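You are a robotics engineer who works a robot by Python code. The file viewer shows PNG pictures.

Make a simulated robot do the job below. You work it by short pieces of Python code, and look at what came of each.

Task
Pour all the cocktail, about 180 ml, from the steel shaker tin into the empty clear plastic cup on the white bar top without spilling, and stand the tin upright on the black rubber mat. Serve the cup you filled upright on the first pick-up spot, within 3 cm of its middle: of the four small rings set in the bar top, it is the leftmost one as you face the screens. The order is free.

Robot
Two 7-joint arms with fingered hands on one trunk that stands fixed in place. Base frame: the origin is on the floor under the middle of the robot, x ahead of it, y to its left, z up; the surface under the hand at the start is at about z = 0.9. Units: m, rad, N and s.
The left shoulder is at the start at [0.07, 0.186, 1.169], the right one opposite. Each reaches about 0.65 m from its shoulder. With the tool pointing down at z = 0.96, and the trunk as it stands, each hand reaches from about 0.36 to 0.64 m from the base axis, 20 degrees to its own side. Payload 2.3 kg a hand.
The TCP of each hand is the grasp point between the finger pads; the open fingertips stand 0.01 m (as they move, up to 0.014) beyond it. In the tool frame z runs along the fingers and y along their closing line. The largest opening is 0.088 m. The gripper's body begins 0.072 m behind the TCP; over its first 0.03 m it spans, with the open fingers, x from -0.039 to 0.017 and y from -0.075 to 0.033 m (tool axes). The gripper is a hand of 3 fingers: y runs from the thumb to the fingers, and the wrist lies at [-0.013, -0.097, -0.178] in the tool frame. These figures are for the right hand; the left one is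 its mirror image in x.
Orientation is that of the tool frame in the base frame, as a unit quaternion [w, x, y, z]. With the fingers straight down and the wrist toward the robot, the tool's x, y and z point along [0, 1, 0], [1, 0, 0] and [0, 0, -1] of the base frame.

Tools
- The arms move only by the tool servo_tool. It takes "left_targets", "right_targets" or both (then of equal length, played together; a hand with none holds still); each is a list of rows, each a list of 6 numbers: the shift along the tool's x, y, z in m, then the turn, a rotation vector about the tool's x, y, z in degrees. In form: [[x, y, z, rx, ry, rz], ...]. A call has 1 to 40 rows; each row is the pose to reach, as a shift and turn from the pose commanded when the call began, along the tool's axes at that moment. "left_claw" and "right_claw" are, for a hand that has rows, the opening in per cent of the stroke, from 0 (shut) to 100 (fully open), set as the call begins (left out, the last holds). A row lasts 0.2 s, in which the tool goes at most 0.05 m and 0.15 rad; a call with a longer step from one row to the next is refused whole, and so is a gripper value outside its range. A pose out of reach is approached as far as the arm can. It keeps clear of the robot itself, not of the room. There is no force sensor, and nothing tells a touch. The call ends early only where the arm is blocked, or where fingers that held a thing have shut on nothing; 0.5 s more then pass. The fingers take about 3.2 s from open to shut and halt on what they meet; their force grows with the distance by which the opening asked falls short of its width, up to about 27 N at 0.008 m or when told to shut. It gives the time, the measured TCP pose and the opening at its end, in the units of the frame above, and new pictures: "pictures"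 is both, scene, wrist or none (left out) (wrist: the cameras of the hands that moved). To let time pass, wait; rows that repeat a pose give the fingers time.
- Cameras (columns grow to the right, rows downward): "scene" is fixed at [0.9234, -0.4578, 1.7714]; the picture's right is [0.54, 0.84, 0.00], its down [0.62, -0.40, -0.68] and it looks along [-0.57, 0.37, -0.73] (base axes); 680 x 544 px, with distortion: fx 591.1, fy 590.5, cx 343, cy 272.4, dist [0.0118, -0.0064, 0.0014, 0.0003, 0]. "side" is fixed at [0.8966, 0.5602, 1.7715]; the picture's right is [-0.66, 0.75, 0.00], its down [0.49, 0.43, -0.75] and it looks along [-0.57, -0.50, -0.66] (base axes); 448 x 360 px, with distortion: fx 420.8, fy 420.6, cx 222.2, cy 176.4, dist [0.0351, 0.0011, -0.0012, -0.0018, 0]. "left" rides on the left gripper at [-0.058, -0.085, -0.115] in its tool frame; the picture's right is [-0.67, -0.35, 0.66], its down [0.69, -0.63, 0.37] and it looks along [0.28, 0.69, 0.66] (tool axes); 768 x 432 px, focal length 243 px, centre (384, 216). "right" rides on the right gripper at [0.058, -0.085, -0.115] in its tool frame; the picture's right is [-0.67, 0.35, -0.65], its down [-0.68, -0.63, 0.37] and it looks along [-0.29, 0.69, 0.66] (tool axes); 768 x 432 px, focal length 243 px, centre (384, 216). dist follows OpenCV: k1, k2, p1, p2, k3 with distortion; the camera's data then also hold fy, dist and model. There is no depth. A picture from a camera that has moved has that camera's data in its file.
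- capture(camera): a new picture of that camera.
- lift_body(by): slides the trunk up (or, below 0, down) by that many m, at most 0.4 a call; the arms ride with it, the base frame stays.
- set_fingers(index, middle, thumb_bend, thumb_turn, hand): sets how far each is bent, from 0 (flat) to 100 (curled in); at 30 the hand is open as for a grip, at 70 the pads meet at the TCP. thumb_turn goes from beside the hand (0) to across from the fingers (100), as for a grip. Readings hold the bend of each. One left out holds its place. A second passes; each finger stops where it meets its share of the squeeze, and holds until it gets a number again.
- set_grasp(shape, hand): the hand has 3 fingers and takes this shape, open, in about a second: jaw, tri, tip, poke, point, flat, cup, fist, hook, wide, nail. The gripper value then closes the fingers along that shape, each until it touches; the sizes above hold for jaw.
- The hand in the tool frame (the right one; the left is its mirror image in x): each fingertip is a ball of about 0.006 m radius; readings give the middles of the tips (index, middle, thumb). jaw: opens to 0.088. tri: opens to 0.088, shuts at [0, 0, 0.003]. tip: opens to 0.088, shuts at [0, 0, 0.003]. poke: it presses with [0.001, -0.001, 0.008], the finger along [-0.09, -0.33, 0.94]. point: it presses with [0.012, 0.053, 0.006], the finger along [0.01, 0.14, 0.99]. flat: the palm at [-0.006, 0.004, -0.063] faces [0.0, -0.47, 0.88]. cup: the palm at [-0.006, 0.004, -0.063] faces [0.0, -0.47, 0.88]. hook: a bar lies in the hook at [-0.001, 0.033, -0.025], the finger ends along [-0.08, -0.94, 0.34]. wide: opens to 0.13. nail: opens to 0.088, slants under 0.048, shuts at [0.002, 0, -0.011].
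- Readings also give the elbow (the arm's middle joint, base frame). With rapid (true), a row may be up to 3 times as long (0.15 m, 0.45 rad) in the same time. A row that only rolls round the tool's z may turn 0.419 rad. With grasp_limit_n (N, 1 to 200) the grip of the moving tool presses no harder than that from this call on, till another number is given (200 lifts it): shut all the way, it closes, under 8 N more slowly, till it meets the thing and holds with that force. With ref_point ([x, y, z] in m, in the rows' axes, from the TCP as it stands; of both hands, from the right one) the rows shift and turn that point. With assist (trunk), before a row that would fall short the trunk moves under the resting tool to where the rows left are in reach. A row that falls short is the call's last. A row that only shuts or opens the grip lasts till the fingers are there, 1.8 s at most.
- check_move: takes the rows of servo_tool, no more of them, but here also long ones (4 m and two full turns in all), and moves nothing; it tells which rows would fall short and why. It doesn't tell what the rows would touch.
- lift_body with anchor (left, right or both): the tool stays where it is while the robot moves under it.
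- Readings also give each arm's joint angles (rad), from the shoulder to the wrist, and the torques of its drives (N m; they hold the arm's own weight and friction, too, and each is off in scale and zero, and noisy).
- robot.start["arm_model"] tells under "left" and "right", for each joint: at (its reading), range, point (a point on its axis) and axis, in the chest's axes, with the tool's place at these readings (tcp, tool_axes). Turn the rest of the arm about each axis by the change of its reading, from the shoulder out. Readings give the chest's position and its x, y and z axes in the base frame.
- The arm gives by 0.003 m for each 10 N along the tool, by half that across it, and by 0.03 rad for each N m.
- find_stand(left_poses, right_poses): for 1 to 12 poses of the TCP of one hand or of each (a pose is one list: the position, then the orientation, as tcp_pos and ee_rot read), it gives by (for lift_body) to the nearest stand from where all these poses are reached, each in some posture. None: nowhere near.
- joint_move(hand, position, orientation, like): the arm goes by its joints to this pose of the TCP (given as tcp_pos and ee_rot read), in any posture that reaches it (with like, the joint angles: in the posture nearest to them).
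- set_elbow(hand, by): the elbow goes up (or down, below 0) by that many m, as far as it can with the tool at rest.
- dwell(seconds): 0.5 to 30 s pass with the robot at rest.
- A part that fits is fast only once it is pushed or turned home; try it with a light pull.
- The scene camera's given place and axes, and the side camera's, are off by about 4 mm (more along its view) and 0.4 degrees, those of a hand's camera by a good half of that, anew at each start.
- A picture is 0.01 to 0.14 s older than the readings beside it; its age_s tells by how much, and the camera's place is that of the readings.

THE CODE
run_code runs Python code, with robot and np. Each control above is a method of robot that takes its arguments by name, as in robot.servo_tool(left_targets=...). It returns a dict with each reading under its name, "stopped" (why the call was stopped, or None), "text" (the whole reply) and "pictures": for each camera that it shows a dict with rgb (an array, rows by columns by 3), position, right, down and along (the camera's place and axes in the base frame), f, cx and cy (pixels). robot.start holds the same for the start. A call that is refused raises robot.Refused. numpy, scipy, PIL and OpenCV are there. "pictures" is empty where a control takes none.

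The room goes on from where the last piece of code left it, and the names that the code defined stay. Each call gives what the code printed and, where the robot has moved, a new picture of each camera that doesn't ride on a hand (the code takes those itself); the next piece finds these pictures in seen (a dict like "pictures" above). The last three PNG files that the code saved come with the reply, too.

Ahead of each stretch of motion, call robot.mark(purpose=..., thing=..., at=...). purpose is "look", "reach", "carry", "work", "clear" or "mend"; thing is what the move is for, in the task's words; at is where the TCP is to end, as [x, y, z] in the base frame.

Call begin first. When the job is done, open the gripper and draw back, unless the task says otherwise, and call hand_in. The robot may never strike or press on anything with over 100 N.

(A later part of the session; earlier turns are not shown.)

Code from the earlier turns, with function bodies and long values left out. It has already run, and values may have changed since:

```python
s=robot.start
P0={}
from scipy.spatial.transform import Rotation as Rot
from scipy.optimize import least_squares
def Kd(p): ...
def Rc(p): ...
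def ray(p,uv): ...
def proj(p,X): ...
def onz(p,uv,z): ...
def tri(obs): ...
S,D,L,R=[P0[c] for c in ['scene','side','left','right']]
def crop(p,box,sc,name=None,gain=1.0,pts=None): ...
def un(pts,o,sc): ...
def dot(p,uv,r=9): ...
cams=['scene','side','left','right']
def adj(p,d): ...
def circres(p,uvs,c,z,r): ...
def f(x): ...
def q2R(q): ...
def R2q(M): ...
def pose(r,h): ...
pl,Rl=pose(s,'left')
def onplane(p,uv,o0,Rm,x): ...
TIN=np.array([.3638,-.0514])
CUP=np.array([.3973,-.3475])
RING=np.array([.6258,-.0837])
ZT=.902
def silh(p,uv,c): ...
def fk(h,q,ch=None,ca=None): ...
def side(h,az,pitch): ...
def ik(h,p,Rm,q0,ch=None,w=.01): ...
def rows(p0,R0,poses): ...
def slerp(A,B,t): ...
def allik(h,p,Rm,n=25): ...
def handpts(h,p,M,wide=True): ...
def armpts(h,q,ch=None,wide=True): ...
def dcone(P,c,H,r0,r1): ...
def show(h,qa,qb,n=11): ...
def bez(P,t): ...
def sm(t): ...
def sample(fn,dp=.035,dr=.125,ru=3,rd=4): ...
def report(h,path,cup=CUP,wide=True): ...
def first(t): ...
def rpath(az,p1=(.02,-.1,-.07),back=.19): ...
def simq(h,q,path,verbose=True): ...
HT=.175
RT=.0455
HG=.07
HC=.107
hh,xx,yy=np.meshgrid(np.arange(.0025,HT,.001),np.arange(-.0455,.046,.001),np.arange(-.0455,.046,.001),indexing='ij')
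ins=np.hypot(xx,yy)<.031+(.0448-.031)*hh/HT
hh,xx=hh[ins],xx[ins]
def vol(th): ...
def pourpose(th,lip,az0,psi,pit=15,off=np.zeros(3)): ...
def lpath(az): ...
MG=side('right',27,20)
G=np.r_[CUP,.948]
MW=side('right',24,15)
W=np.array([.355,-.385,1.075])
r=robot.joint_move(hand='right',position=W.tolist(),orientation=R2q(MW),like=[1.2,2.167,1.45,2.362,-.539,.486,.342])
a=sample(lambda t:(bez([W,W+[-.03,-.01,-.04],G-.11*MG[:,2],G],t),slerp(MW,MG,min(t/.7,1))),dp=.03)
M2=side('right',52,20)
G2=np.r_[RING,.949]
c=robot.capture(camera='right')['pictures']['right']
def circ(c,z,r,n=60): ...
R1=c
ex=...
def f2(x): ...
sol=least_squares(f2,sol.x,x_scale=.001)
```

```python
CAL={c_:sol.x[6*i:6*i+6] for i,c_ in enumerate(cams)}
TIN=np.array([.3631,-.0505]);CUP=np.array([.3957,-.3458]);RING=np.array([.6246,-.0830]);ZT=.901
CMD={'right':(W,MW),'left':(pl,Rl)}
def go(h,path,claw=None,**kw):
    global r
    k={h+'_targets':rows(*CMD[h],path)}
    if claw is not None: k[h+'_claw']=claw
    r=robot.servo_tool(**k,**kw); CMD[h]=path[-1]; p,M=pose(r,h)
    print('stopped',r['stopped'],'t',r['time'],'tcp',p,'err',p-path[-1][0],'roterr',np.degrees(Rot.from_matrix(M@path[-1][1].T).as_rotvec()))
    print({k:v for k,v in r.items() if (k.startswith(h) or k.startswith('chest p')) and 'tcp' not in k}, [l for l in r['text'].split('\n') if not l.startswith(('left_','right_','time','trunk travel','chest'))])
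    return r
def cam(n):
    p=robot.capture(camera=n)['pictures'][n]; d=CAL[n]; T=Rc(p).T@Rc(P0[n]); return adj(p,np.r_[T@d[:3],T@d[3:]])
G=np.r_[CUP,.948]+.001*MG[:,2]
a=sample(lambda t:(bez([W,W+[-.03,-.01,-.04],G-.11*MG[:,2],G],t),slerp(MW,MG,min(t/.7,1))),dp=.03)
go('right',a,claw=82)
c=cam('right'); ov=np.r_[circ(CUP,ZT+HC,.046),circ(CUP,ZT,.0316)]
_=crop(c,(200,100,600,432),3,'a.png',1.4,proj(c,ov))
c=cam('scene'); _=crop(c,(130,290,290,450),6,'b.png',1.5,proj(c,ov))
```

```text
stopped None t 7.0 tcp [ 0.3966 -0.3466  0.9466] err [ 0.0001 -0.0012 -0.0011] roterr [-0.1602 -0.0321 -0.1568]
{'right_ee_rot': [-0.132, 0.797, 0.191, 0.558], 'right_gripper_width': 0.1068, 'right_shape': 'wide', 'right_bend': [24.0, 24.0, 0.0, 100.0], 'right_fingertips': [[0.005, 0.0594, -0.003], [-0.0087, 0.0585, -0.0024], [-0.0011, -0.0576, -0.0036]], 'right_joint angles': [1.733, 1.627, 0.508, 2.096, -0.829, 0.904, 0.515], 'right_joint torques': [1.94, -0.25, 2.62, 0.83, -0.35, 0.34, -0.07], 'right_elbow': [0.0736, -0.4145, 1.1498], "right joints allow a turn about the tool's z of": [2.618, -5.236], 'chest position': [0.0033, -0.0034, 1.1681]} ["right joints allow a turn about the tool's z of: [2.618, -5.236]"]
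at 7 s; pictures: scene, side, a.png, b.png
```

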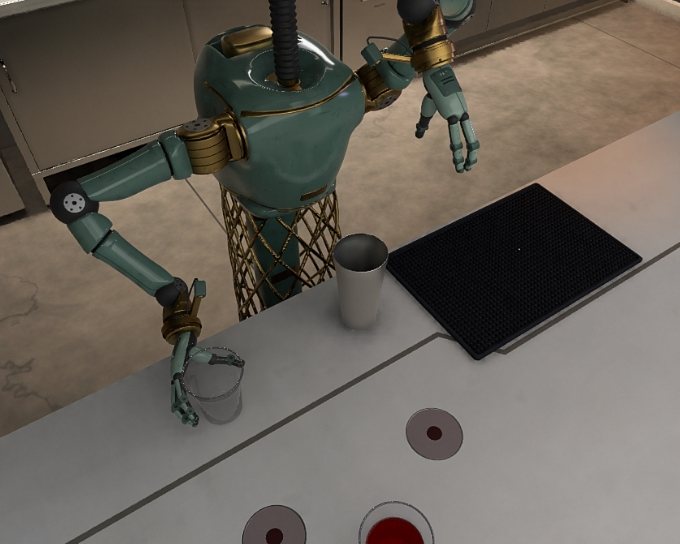

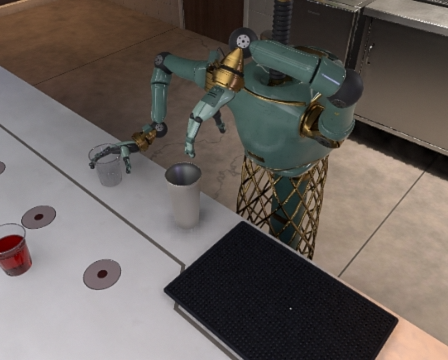

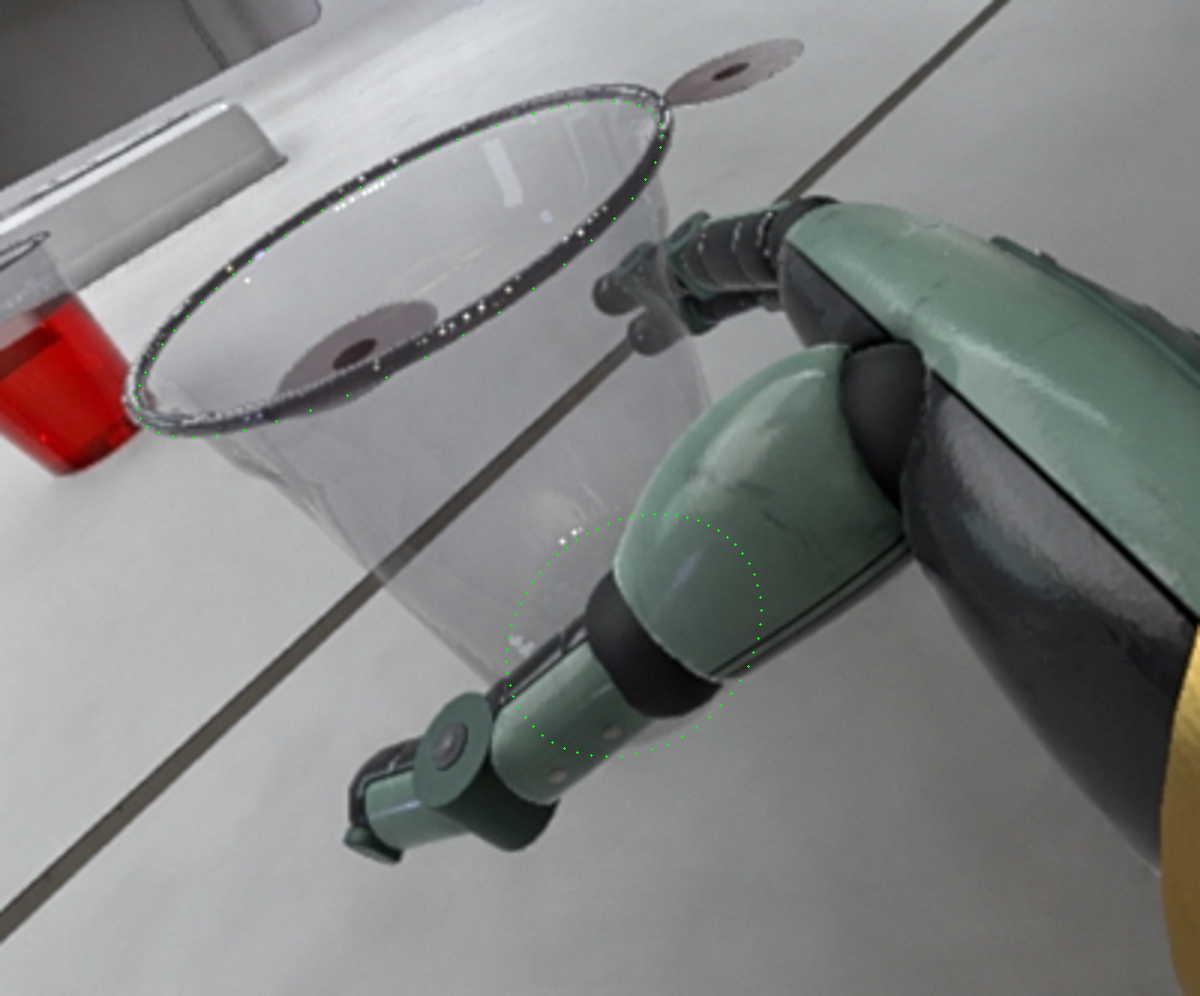

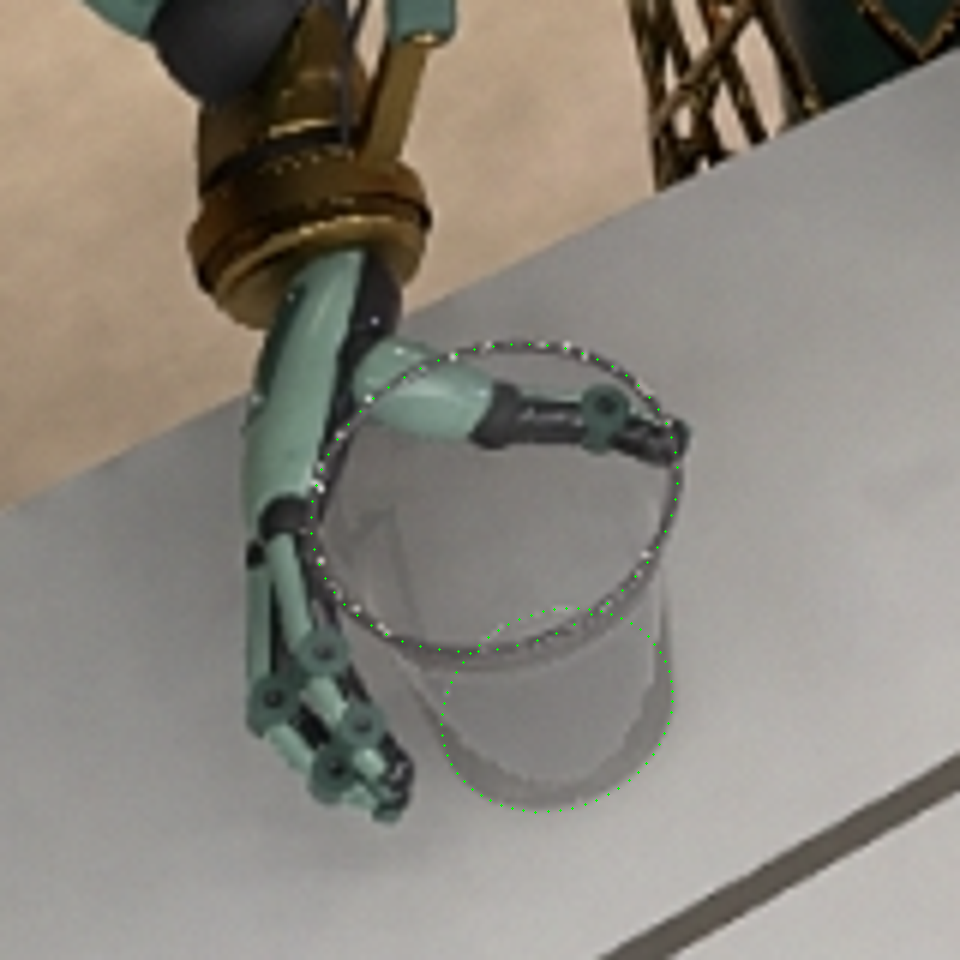

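```python
go('right',[CMD['right']],claw=0,grasp_limit_n=5)
c=cam('right'); RG=c
_=crop(c,(200,100,600,432),3,'a.png',1.4,proj(c,ov))
c=cam('scene'); _=crop(c,(130,290,290,450),6,'b.png',1.5,proj(c,ov))
```

```text
stopped None t 9.3 tcp [ 0.3966 -0.3466  0.9467] err [ 0.0001 -0.0012 -0.001 ] roterr [-0.1602 -0.0321 -0.1568]
{'right_ee_rot': [-0.132, 0.797, 0.191, 0.558], 'right_gripper_width': 0.0699, 'right_shape': 'wide', 'right_bend': [42.0, 42.0, 34.0, 98.0], 'right_fingertips': [[0.0049, 0.0371, 0.0023], [-0.009, 0.0374, 0.0025], [-0.0003, -0.0433, 0.0024]], 'right_joint angles': [1.733, 1.627, 0.508, 2.096, -0.829, 0.904, 0.515], 'right_joint torques': [1.99, -0.62, 2.36, 0.57, -0.36, 0.43, -0.04], 'right_elbow': [0.0736, -0.4145, 1.1498], "right joints allow a turn about the tool's z of": [2.618, -5.236], 'chest position': [0.0031, -0.0034, 1.1681]} ["right joints allow a turn about the tool's z of: [2.618, -5.236]"]
at 9 s; pictures: scene, side, a.png, b.png
```

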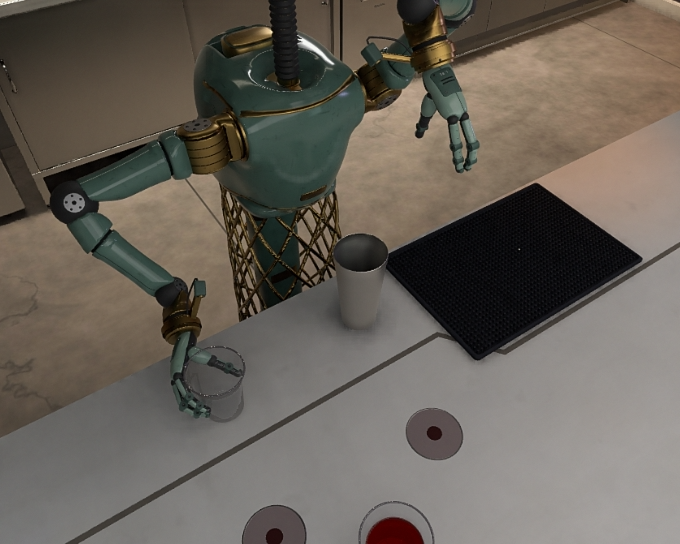

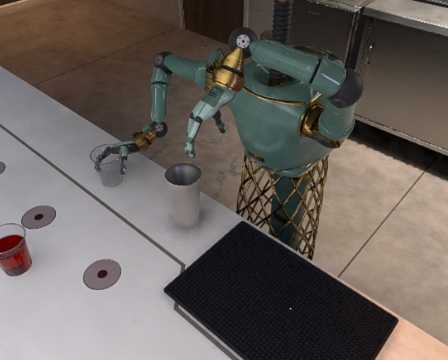

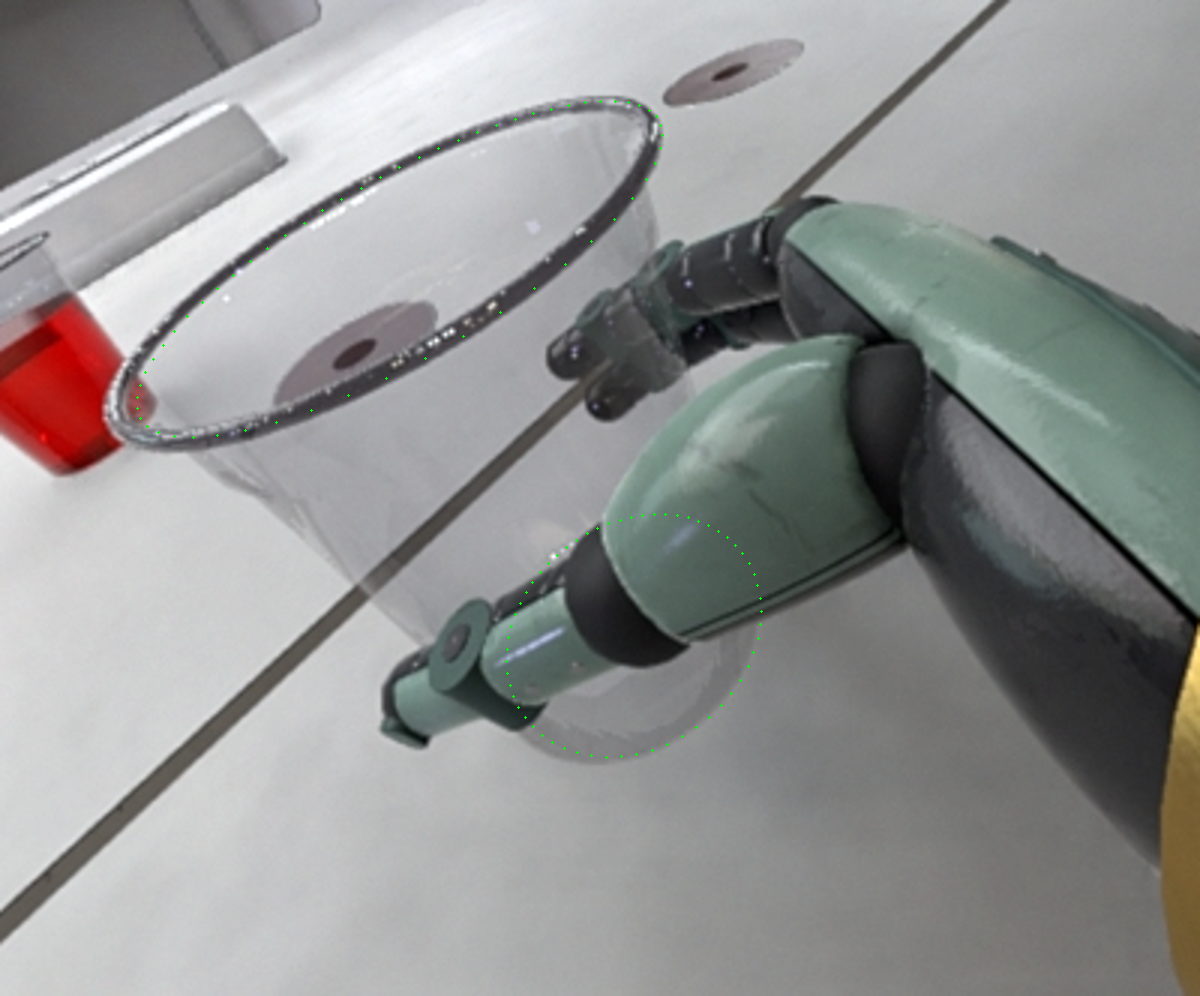

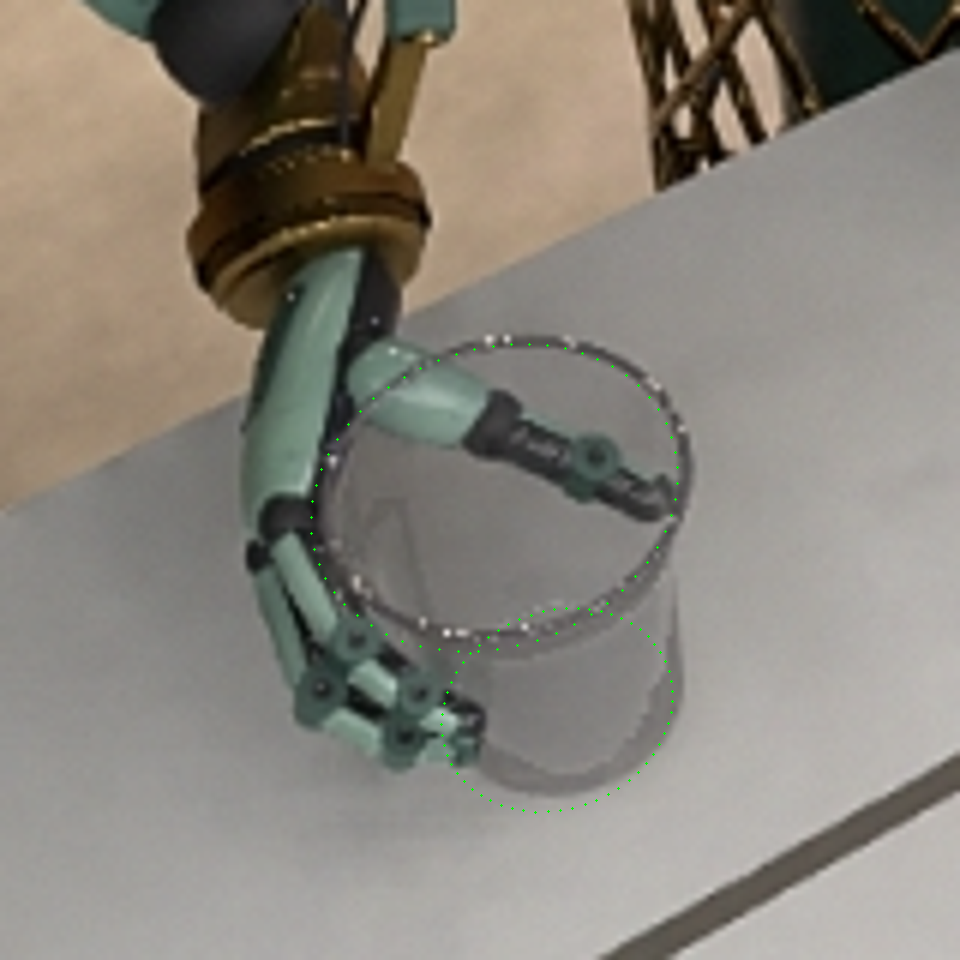

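```python
M2=side('right',52,20); G2=np.r_[RING,G[2]]+M2@np.array([0,.004,.001]); G2[2]=G[2]+.001
robot.mark(purpose='carry',thing='clear plastic cup to the first pick-up spot',at=G2.tolist())
a=sample(lambda t:(bez([G,G+[0,0,.05],G+[.03,.02,.06],G2+[-.02,-.03,.06],G2+[0,0,.05],G2+[0,0,.004]],t),slerp(MG,M2,sm((t-.1)/.8))),dp=.03,ru=4,rd=5)
t=robot.check_move(right_targets=rows(*CMD['right'],a))['text']; print(len(a),t)
if t.startswith('every'):
    go('right',a)
    ov=np.r_[circ(RING,ZT+HC+.005,.046),circ(RING,ZT+.005,.0316)]
    c=cam('right'); _=crop(c,(200,100,600,432),3,'a.png',1.4,proj(c,ov))
    c=cam('scene'); _=crop(c,(350,320,510,480),6,'b.png',1.5,proj(c,ov))
    c=cam('side'); _=crop(c,(50,200,160,310),8,'c.png',1.2,proj(c,ov))
```

```text
18 every row is in reach
right fingertips at the last pose, as now bent (base frame): [[0.66, -0.104, 0.956], [0.657, -0.108, 0.943], [0.596, -0.056, 0.952]]
stopped None t 14.0 tcp [ 0.6287 -0.0865  0.9532] err [ 0.0004 -0.0018  0.0005] roterr [ 0.3822  0.0144 -0.2009]
{'right_ee_rot': [-0.253, 0.736, 0.356, 0.517], 'right_gripper_width': 0.0696, 'right_shape': 'wide', 'right_bend': [42.0, 43.0, 35.0, 98.0], 'right_fingertips': [[0.0045, 0.0356, 0.004], [-0.0093, 0.035, 0.0042], [-0.0003, -0.0433, 0.0024]], 'right_joint angles': [1.417, 0.349, 0.977, 1.012, -0.431, 0.499, 0.639], 'right_joint torques': [8.15, 0.61, 2.22, -0.73, -0.23, 0.45, -0.04], 'right_elbow': [0.2875, -0.247, 1.122], "right joints allow a turn about the tool's z of": [0.524, -0.524], 'chest position': [0.0069, 0.0006, 1.1691]} ["right joints allow a turn about the tool's z of: [0.524, -0.524]"]
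at 14 s; pictures: scene, side, a.png, b.png, c.png
```

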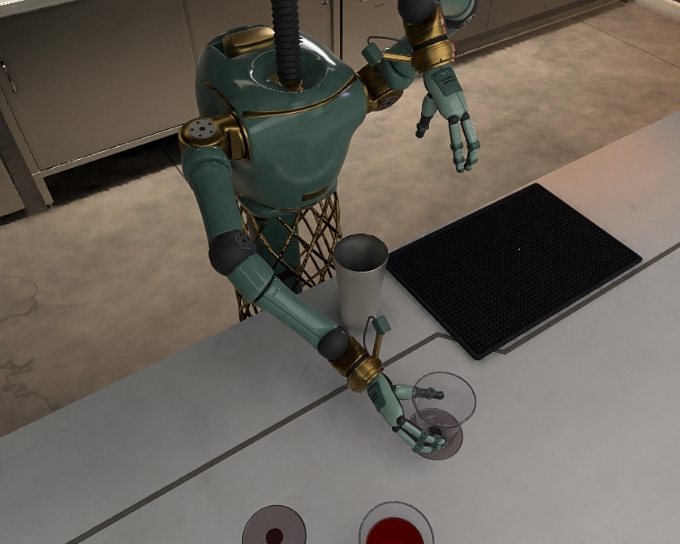

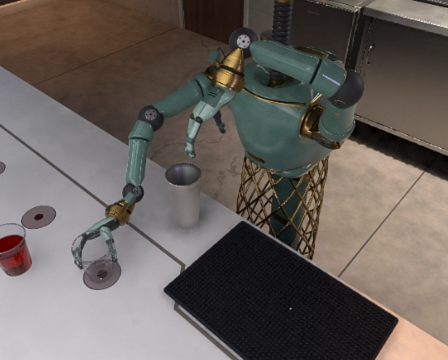

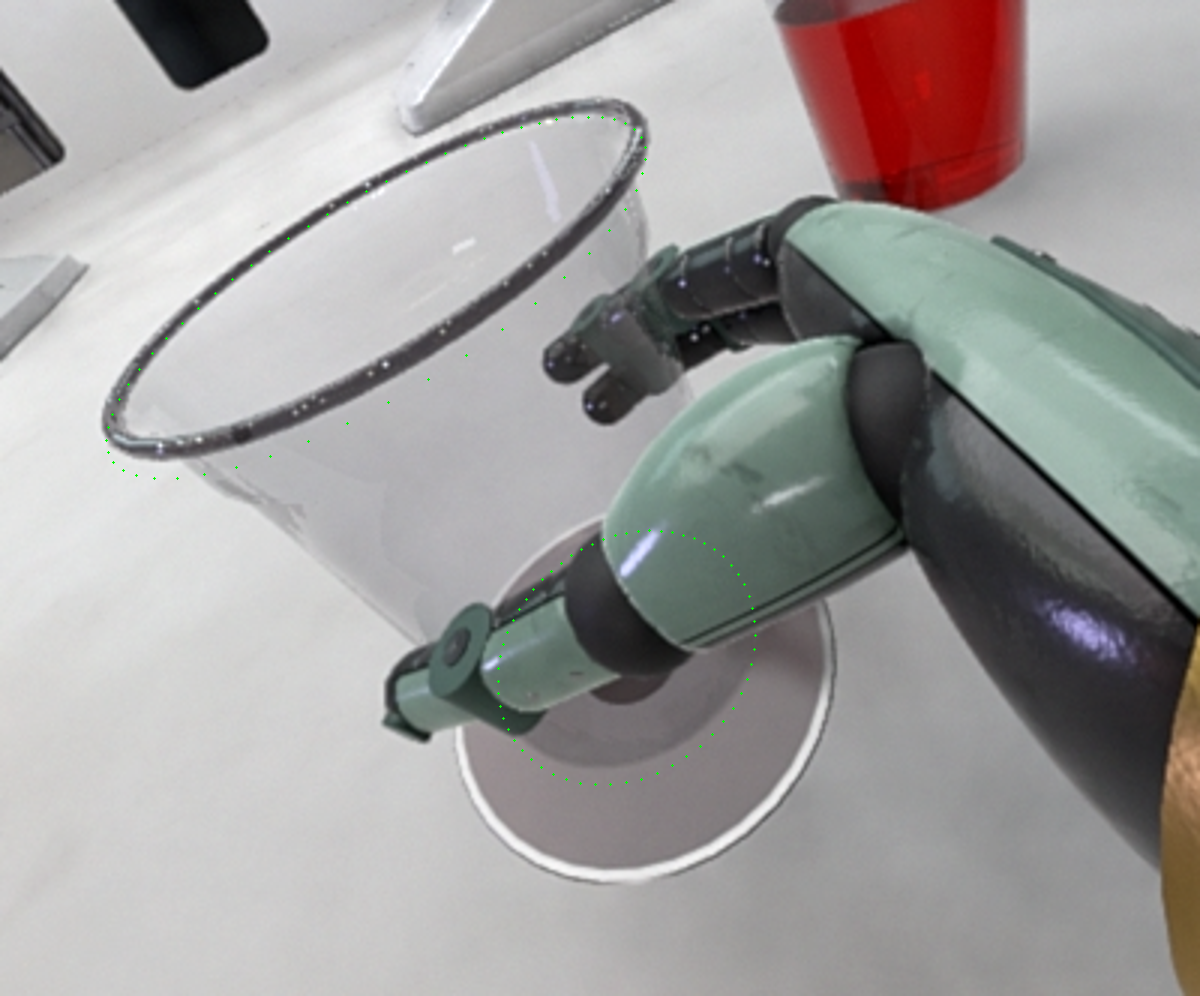

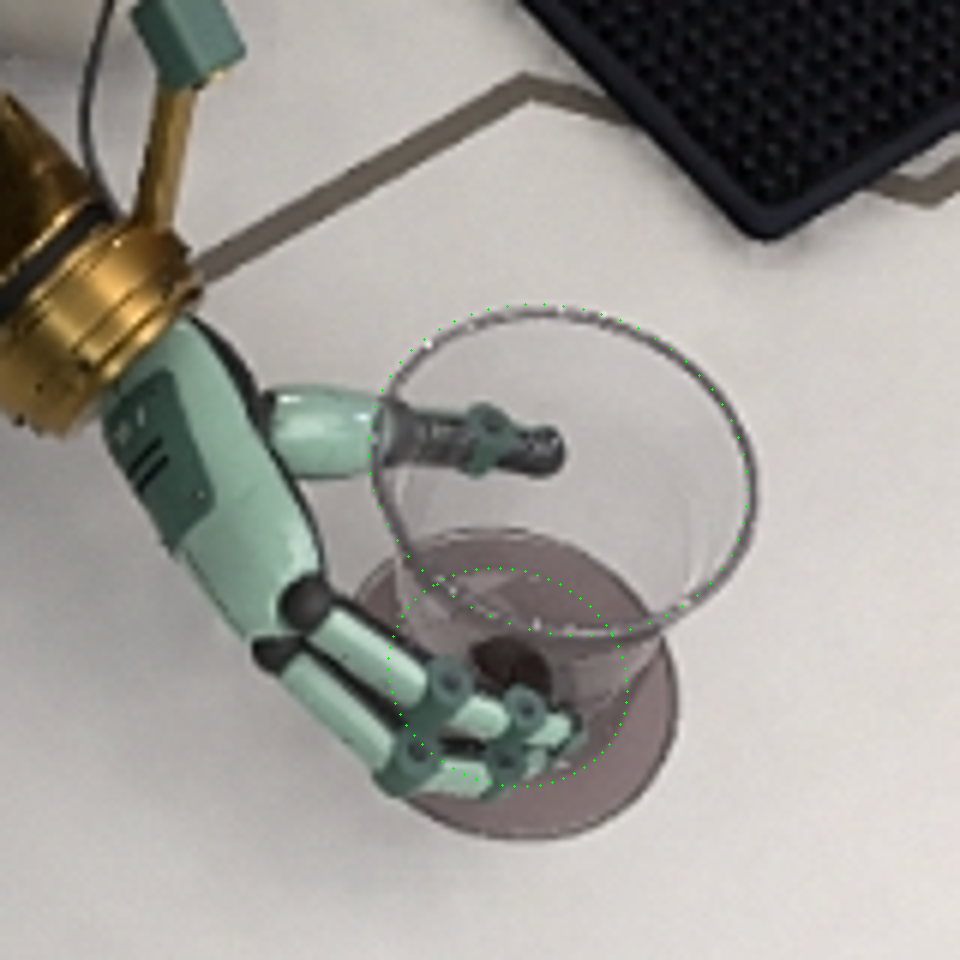

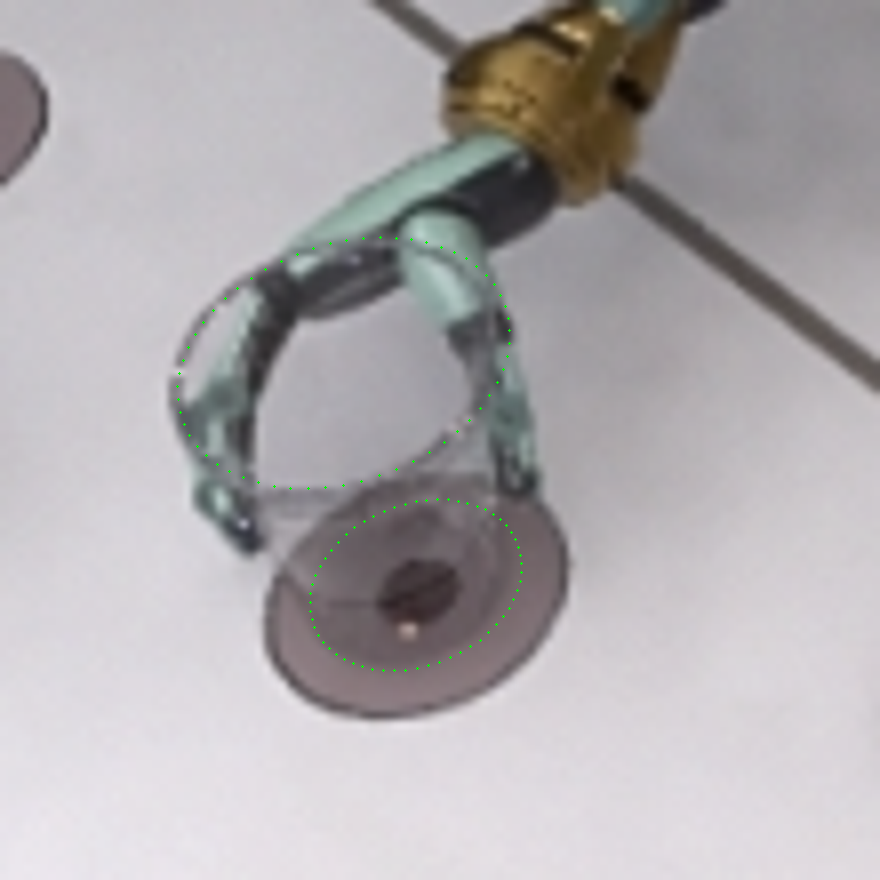

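```python
p0,_=CMD['right']; Pd=p0+[-.0008,0,-.0062]
go('right',[(p0+(Pd-p0)*.7,M2),(Pd,M2)])
PK=np.array([.47,-.32,1.02]); MK=side('right',35,20)
robot.mark(purpose='clear',thing='clear plastic cup',at=PK.tolist())
go('right',[CMD['right']],claw=90)
a=sample(lambda t:(bez([Pd,Pd-.13*M2[:,2],PK],t),slerp(M2,MK,sm((t-.25)/.75))),dp=.035)
report('right',a,RING)
t=robot.check_move(right_targets=rows(*CMD['right'],a))['text']; print(len(a),t)
if t.startswith('every') and r['right_gripper_width']>.1: go('right',a)
ov=np.r_[circ(RING,ZT+HC,.046),circ(RING,ZT,.0316)]
c=cam('right'); _=crop(c,(0,0,768,432),2,'a.png',1.4,proj(c,ov))
c=cam('scene'); _=crop(c,(390,350,500,470),8,'b.png',1.5,proj(c,ov))
c=cam('side'); _=crop(c,(60,215,140,300),10,'c.png',1.2,proj(c,ov))
```

```text
stopped None t 14.8 tcp [ 0.6285 -0.085   0.9476] err [ 0.001  -0.0003  0.0011] roterr [ 0.393  -0.1579 -0.1042]
{'right_ee_rot': [-0.253, 0.735, 0.357, 0.518], 'right_gripper_width': 0.0696, 'right_shape': 'wide', 'right_bend': [42.0, 43.0, 35.0, 98.0], 'right_fingertips': [[0.0058, 0.036, 0.0046], [-0.0093, 0.035, 0.0042], [-0.0003, -0.0433, 0.0024]], 'right_joint angles': [1.393, 0.34, 0.988, 0.986, -0.463, 0.497, 0.658], 'right_joint torques': [6.33, -0.22, 1.92, -0.76, -0.2, 0.09, -0.02], 'right_elbow': [0.2872, -0.2443, 1.1172], "right joints allow a turn about the tool's z of": [0.524, -0.524], 'chest position': [0.0061, -0.0016, 1.1678]} ["right joints allow a turn about the tool's z of: [0.524, -0.524]"]
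stopped None t 16.1 tcp [ 0.6274 -0.0855  0.9468] err [-0.0001 -0.0008  0.0003] roterr [ 0.3822  0.0144 -0.2009]
{'right_ee_rot': [-0.253, 0.736, 0.356, 0.517], 'right_gripper_width': 0.1187, 'right_shape': 'wide', 'right_bend': [20.0, 20.0, 0.0, 100.0], 'right_fingertips': [[0.0046, 0.0646, -0.0069], [-0.0088, 0.0642, -0.0045], [-0.0016, -0.0649, -0.0081]], 'right_joint angles': [1.393, 0.342, 0.986, 0.988, -0.461, 0.497, 0.656], 'right_joint torques': [7.65, -0.28, 2.27, -1.09, -0.24, 0.41, -0.01], 'right_elbow': [0.2872, -0.2443, 1.1172], "right joints allow a turn about the tool's z of": [0.524, -0.524], 'chest position': [0.0056, -0.0007, 1.1681]} ["right joints allow a turn about the tool's z of: [0.524, -0.524]"]
[ 0.6236 -0.0897  0.9487] wr [ 0.4415 -0.1653  0.9974] d 0.411 tin 0.065 cup 0.012 tab 0.033
[ 0.6133 -0.1032  0.9547] wr [ 0.4312 -0.1788  1.0033] d 0.398 tin 0.071 cup 0.024 tab 0.039
[ 0.5968 -0.1254  0.9638] wr [ 0.4146 -0.201   1.0125] d 0.380 tin 0.071 cup 0.038 tab 0.048
[ 0.578  -0.1516  0.9737] wr [ 0.3953 -0.2257  1.0223] d 0.360 tin 0.077 cup 0.059 tab 0.058
[ 0.5596 -0.1783  0.9828] wr [ 0.374  -0.2449  1.0315] d 0.340 tin 0.086 cup 0.081 tab 0.067
[ 0.5414 -0.2054  0.9913] wr [ 0.3521 -0.2607  1.0399] d 0.320 tin 0.098 cup 0.104 tab 0.076
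[ 0.5236 -0.2329  0.9991] wr [ 0.3311 -0.2756  1.0478] d 0.302 tin 0.114 cup 0.128 tab 0.083
[ 0.506  -0.2607  1.0064] wr [ 0.3113 -0.2918  1.0551] d 0.288 tin 0.133 cup 0.153 tab 0.091
[ 0.4904 -0.2859  1.0125] wr [ 0.2946 -0.3093  1.0612] d 0.279 tin 0.148 cup 0.178 tab 0.097
[ 0.4793 -0.3043  1.0166] wr [ 0.2831 -0.3243  1.0653] d 0.275 tin 0.161 cup 0.198 tab 0.101
[ 0.4725 -0.3157  1.0191] wr [ 0.2762 -0.3348  1.0678] d 0.275 tin 0.169 cup 0.210 tab 0.103
[ 0.47 -0.32  1.02] wr [ 0.2737 -0.339   1.0687] d 0.275 tin 0.172 cup 0.215 tab 0.104
12 every row is in reach
right fingertips at the last pose, as now bent (base frame): [[0.503, -0.375, 1.027], [0.5, -0.377, 1.013], [0.426, -0.271, 1.022]]
stopped None t 19.5 tcp [ 0.4696 -0.3216  1.0202] err [-0.0004 -0.0016  0.0002] roterr [0.1859 0.1434 0.3978]
{'right_ee_rot': [-0.176, 0.781, 0.248, 0.546], 'right_gripper_width': 0.1193, 'right_shape': 'wide', 'right_bend': [19.0, 20.0, 0.0, 100.0], 'right_fingertips': [[0.0046, 0.0646, -0.0069], [-0.0092, 0.0644, -0.0066], [0.0001, -0.0655, -0.0076]], 'right_joint angles': [1.929, 1.564, 0.752, 2.037, -0.356, 0.559, 0.124], 'right_joint torques': [2.75, -2.06, 3.02, 0.24, -0.34, 0.27, -0.01], 'right_elbow': [0.0922, -0.4139, 1.1567], "right joints allow a turn about the tool's z of": [2.793, -2.269], 'chest position': [0.004, -0.0023, 1.1696]} ["right joints allow a turn about the tool's z of: [2.793, -2.269]"]
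at 20 s; pictures: scene, side, a.png, b.png, c.png
```

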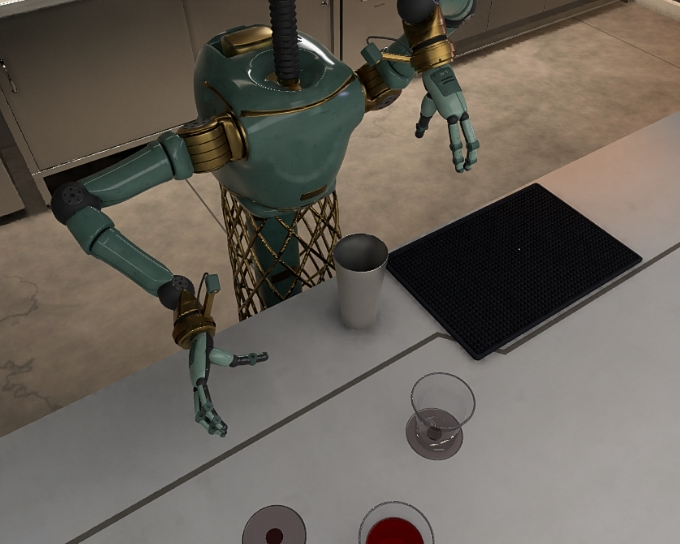

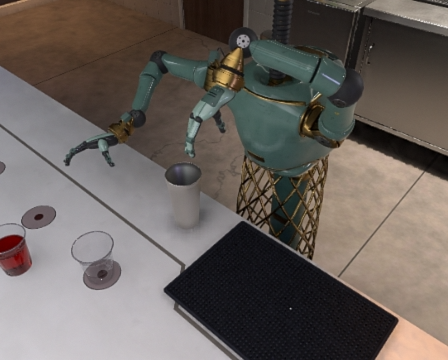

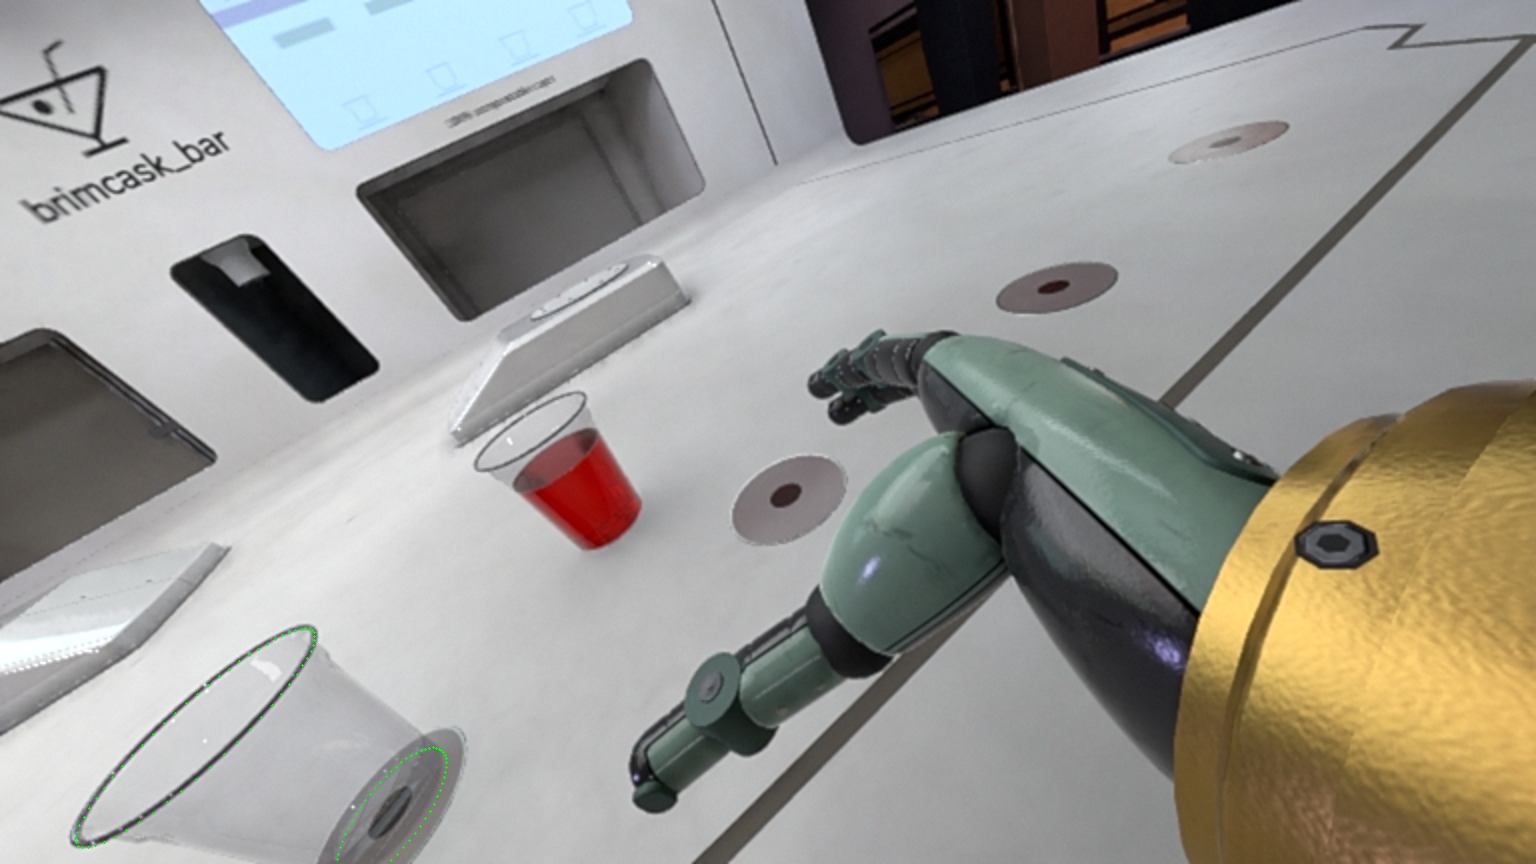

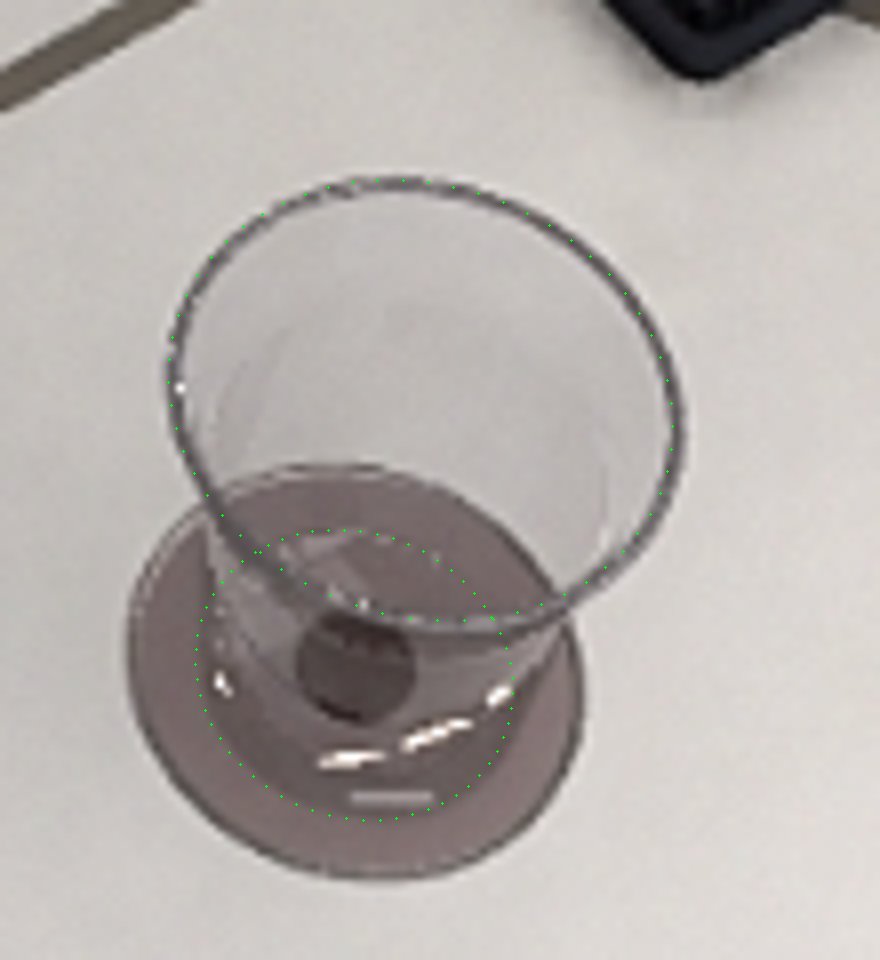

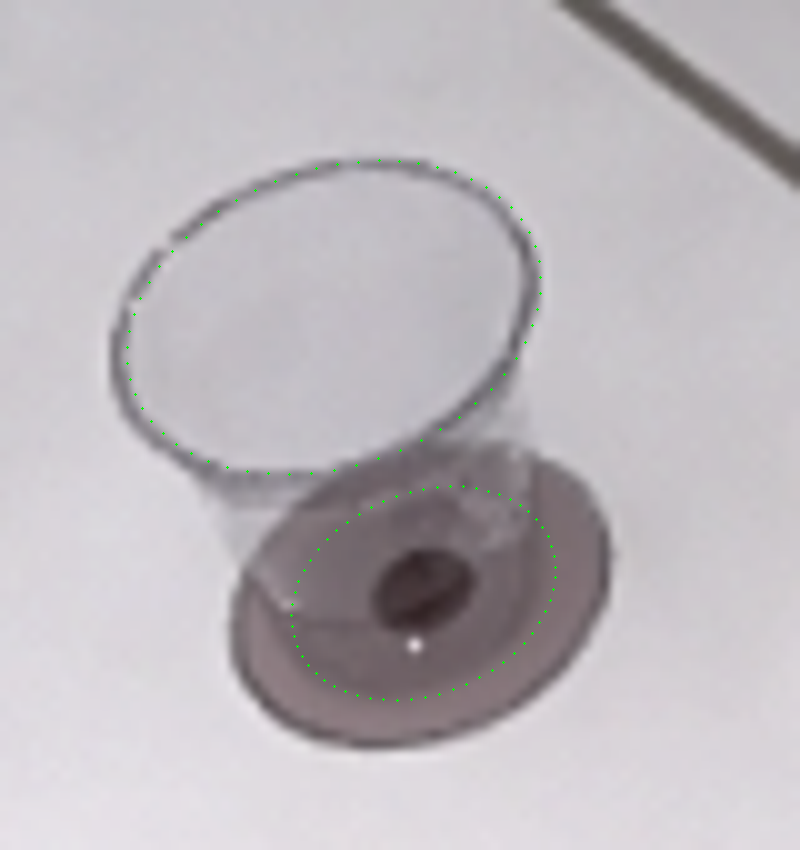

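```python
CUPN=RING+[.0015,-.001]
ML=side('left',-82,15); GL=np.r_[TIN,ZT+HG]+ML@np.array([0,.002,.003])
a=sample(lambda t:(bez([pl,pl+[.09,0,-.08],GL-.19*ML[:,2]+[.015,0,0],GL],t),slerp(Rl,ML,1-(1-min(t/.8,1))**1.3)),dp=.03,dr=.115,rd=5)
report('left',a,CUPN)
az0,psi=-35,-98
d=np.array([np.cos(np.radians(psi)),np.sin(np.radians(psi)),0]); lip=np.r_[CUPN,ZT+HC+.02]-.015*d
b=[(GL+[0,0,.04],ML),pourpose(20,lip-.06*d+[0,0,.06],az0,psi)]+[pourpose(t,lip,az0,psi) for t in (60,80,100,120)]+[pourpose(60,lip+[0,0,.02],az0,psi),(np.array([.46,.18,1.02]),side('left',-45,15)),(np.array([.46,.18,.98]),side('left',-45,15))]
t=robot.check_move(left_targets=rows(*CMD['left'],a+b))['text']; print(len(a),t)
if t.startswith('every'):
    robot.mark(purpose='reach',thing='steel shaker tin',at=GL.tolist())
    robot.set_grasp(shape='wide',hand='left')
    go('left',a)
    ov=np.r_[circ(TIN,ZT+HT,.0454),circ(TIN,ZT,.031),circ(CUPN,ZT+HC,.046)]
    c=cam('left'); LA=c; _=crop(c,(0,0,768,432),2,'a.png',1.4,proj(c,ov))
    c=cam('scene'); _=crop(c,(300,200,460,350),6,'b.png',1.5,proj(c,ov))
    c=cam('side'); _=crop(c,(145,150,255,260),8,'c.png',1.2,proj(c,ov))
```

```text
[0.397  0.0666 1.2494] wr [0.2997 0.083  1.427 ] d 0.361 tin 0.186 cup 0.290 tab 0.345
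[0.4039 0.0669 1.2422] wr [0.3057 0.0934 1.418 ] d 0.356 tin 0.179 cup 0.282 tab 0.338
[0.4129 0.0678 1.2296] wr [0.3133 0.1106 1.4013] d 0.345 tin 0.166 cup 0.270 tab 0.325
[0.4204 0.0695 1.2138] wr [0.3188 0.1304 1.3788] d 0.331 tin 0.152 cup 0.256 tab 0.308
[0.4248 0.0716 1.1966] wr [0.3212 0.1498 1.3529] d 0.314 tin 0.137 cup 0.243 tab 0.290
[0.4262 0.0738 1.1781] wr [0.3206 0.168  1.3238] d 0.296 tin 0.122 cup 0.230 tab 0.271
[0.425  0.0757 1.1584] wr [0.3172 0.1847 1.2916] d 0.277 tin 0.108 cup 0.219 tab 0.250
[0.4212 0.0767 1.1376] wr [0.3112 0.199  1.2567] d 0.258 tin 0.094 cup 0.208 tab 0.228
[0.4151 0.0764 1.1156] wr [0.3029 0.2102 1.2193] d 0.240 tin 0.082 cup 0.199 tab 0.204
[0.407  0.0738 1.0924] wr [0.2926 0.2173 1.1795] d 0.226 tin 0.072 cup 0.191 tab 0.180
[0.3971 0.0677 1.068 ] wr [0.2805 0.2189 1.1373] d 0.216 tin 0.067 cup 0.184 tab 0.154
[0.3863 0.0562 1.0429] wr [0.2678 0.2128 1.0946] d 0.214 tin 0.062 cup 0.177 tab 0.128
[0.3768 0.0392 1.0204] wr [0.2568 0.1987 1.058 ] d 0.219 tin 0.053 cup 0.171 tab 0.103
[0.3698 0.0172 1.0014] wr [0.2494 0.1773 1.035 ] d 0.225 tin 0.042 cup 0.163 tab 0.081
[ 0.3661 -0.0062  0.9876] wr [0.2456 0.1539 1.0211] d 0.233 tin 0.032 cup 0.157 tab 0.067
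[ 0.3649 -0.0258  0.979 ] wr [0.2445 0.1343 1.0125] d 0.241 tin 0.026 cup 0.152 tab 0.059
[ 0.365  -0.0405  0.9739] wr [0.2445 0.1196 1.0074] d 0.248 tin 0.018 cup 0.148 tab 0.053
[ 0.3653 -0.0496  0.9712] wr [0.2448 0.1105 1.0047] d 0.252 tin 0.012 cup 0.145 tab 0.051
[ 0.3655 -0.0531  0.9702] wr [0.245  0.107  1.0037] d 0.254 tin 0.010 cup 0.144 tab 0.050
19 every row is in reach
left fingertips at the last pose, as now bent (base frame): [[0.496, 0.212, 0.985], [0.495, 0.215, 0.971], [0.425, 0.144, 0.98]]
stopped None t 25.4 tcp [ 0.3658 -0.0534  0.9709] err [ 0.0003 -0.0003  0.0007] roterr [-0.1359 -0.0191 -0.0182]
{'left_ee_rot': [0.46, 0.52, 0.598, -0.4], 'left_gripper_width': 0.1291, 'left_shape': 'wide', 'left_bend': [12.0, 15.0, 0.0, 100.0], 'left_fingertips': [[-0.0053, 0.0712, -0.0109], [0.0092, 0.071, -0.0114], [0.0007, -0.0705, -0.0126]], 'left_joint angles': [0.805, 0.702, 1.574, 2.155, -0.543, 0.719, -0.274], 'left_joint torques': [3.69, 0.83, 3.07, 1.6, -0.43, -0.11, -0.02], 'left_elbow': [0.2059, 0.3148, 1.0396], "left joints allow a turn about the tool's z of": [5.411, -6.283], 'chest position': [0.0039, -0.0019, 1.1695]} ["left joints allow a turn about the tool's z of: [5.411, -6.283]"]
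at 25 s; pictures: scene, side, a.png, b.png, c.png
```

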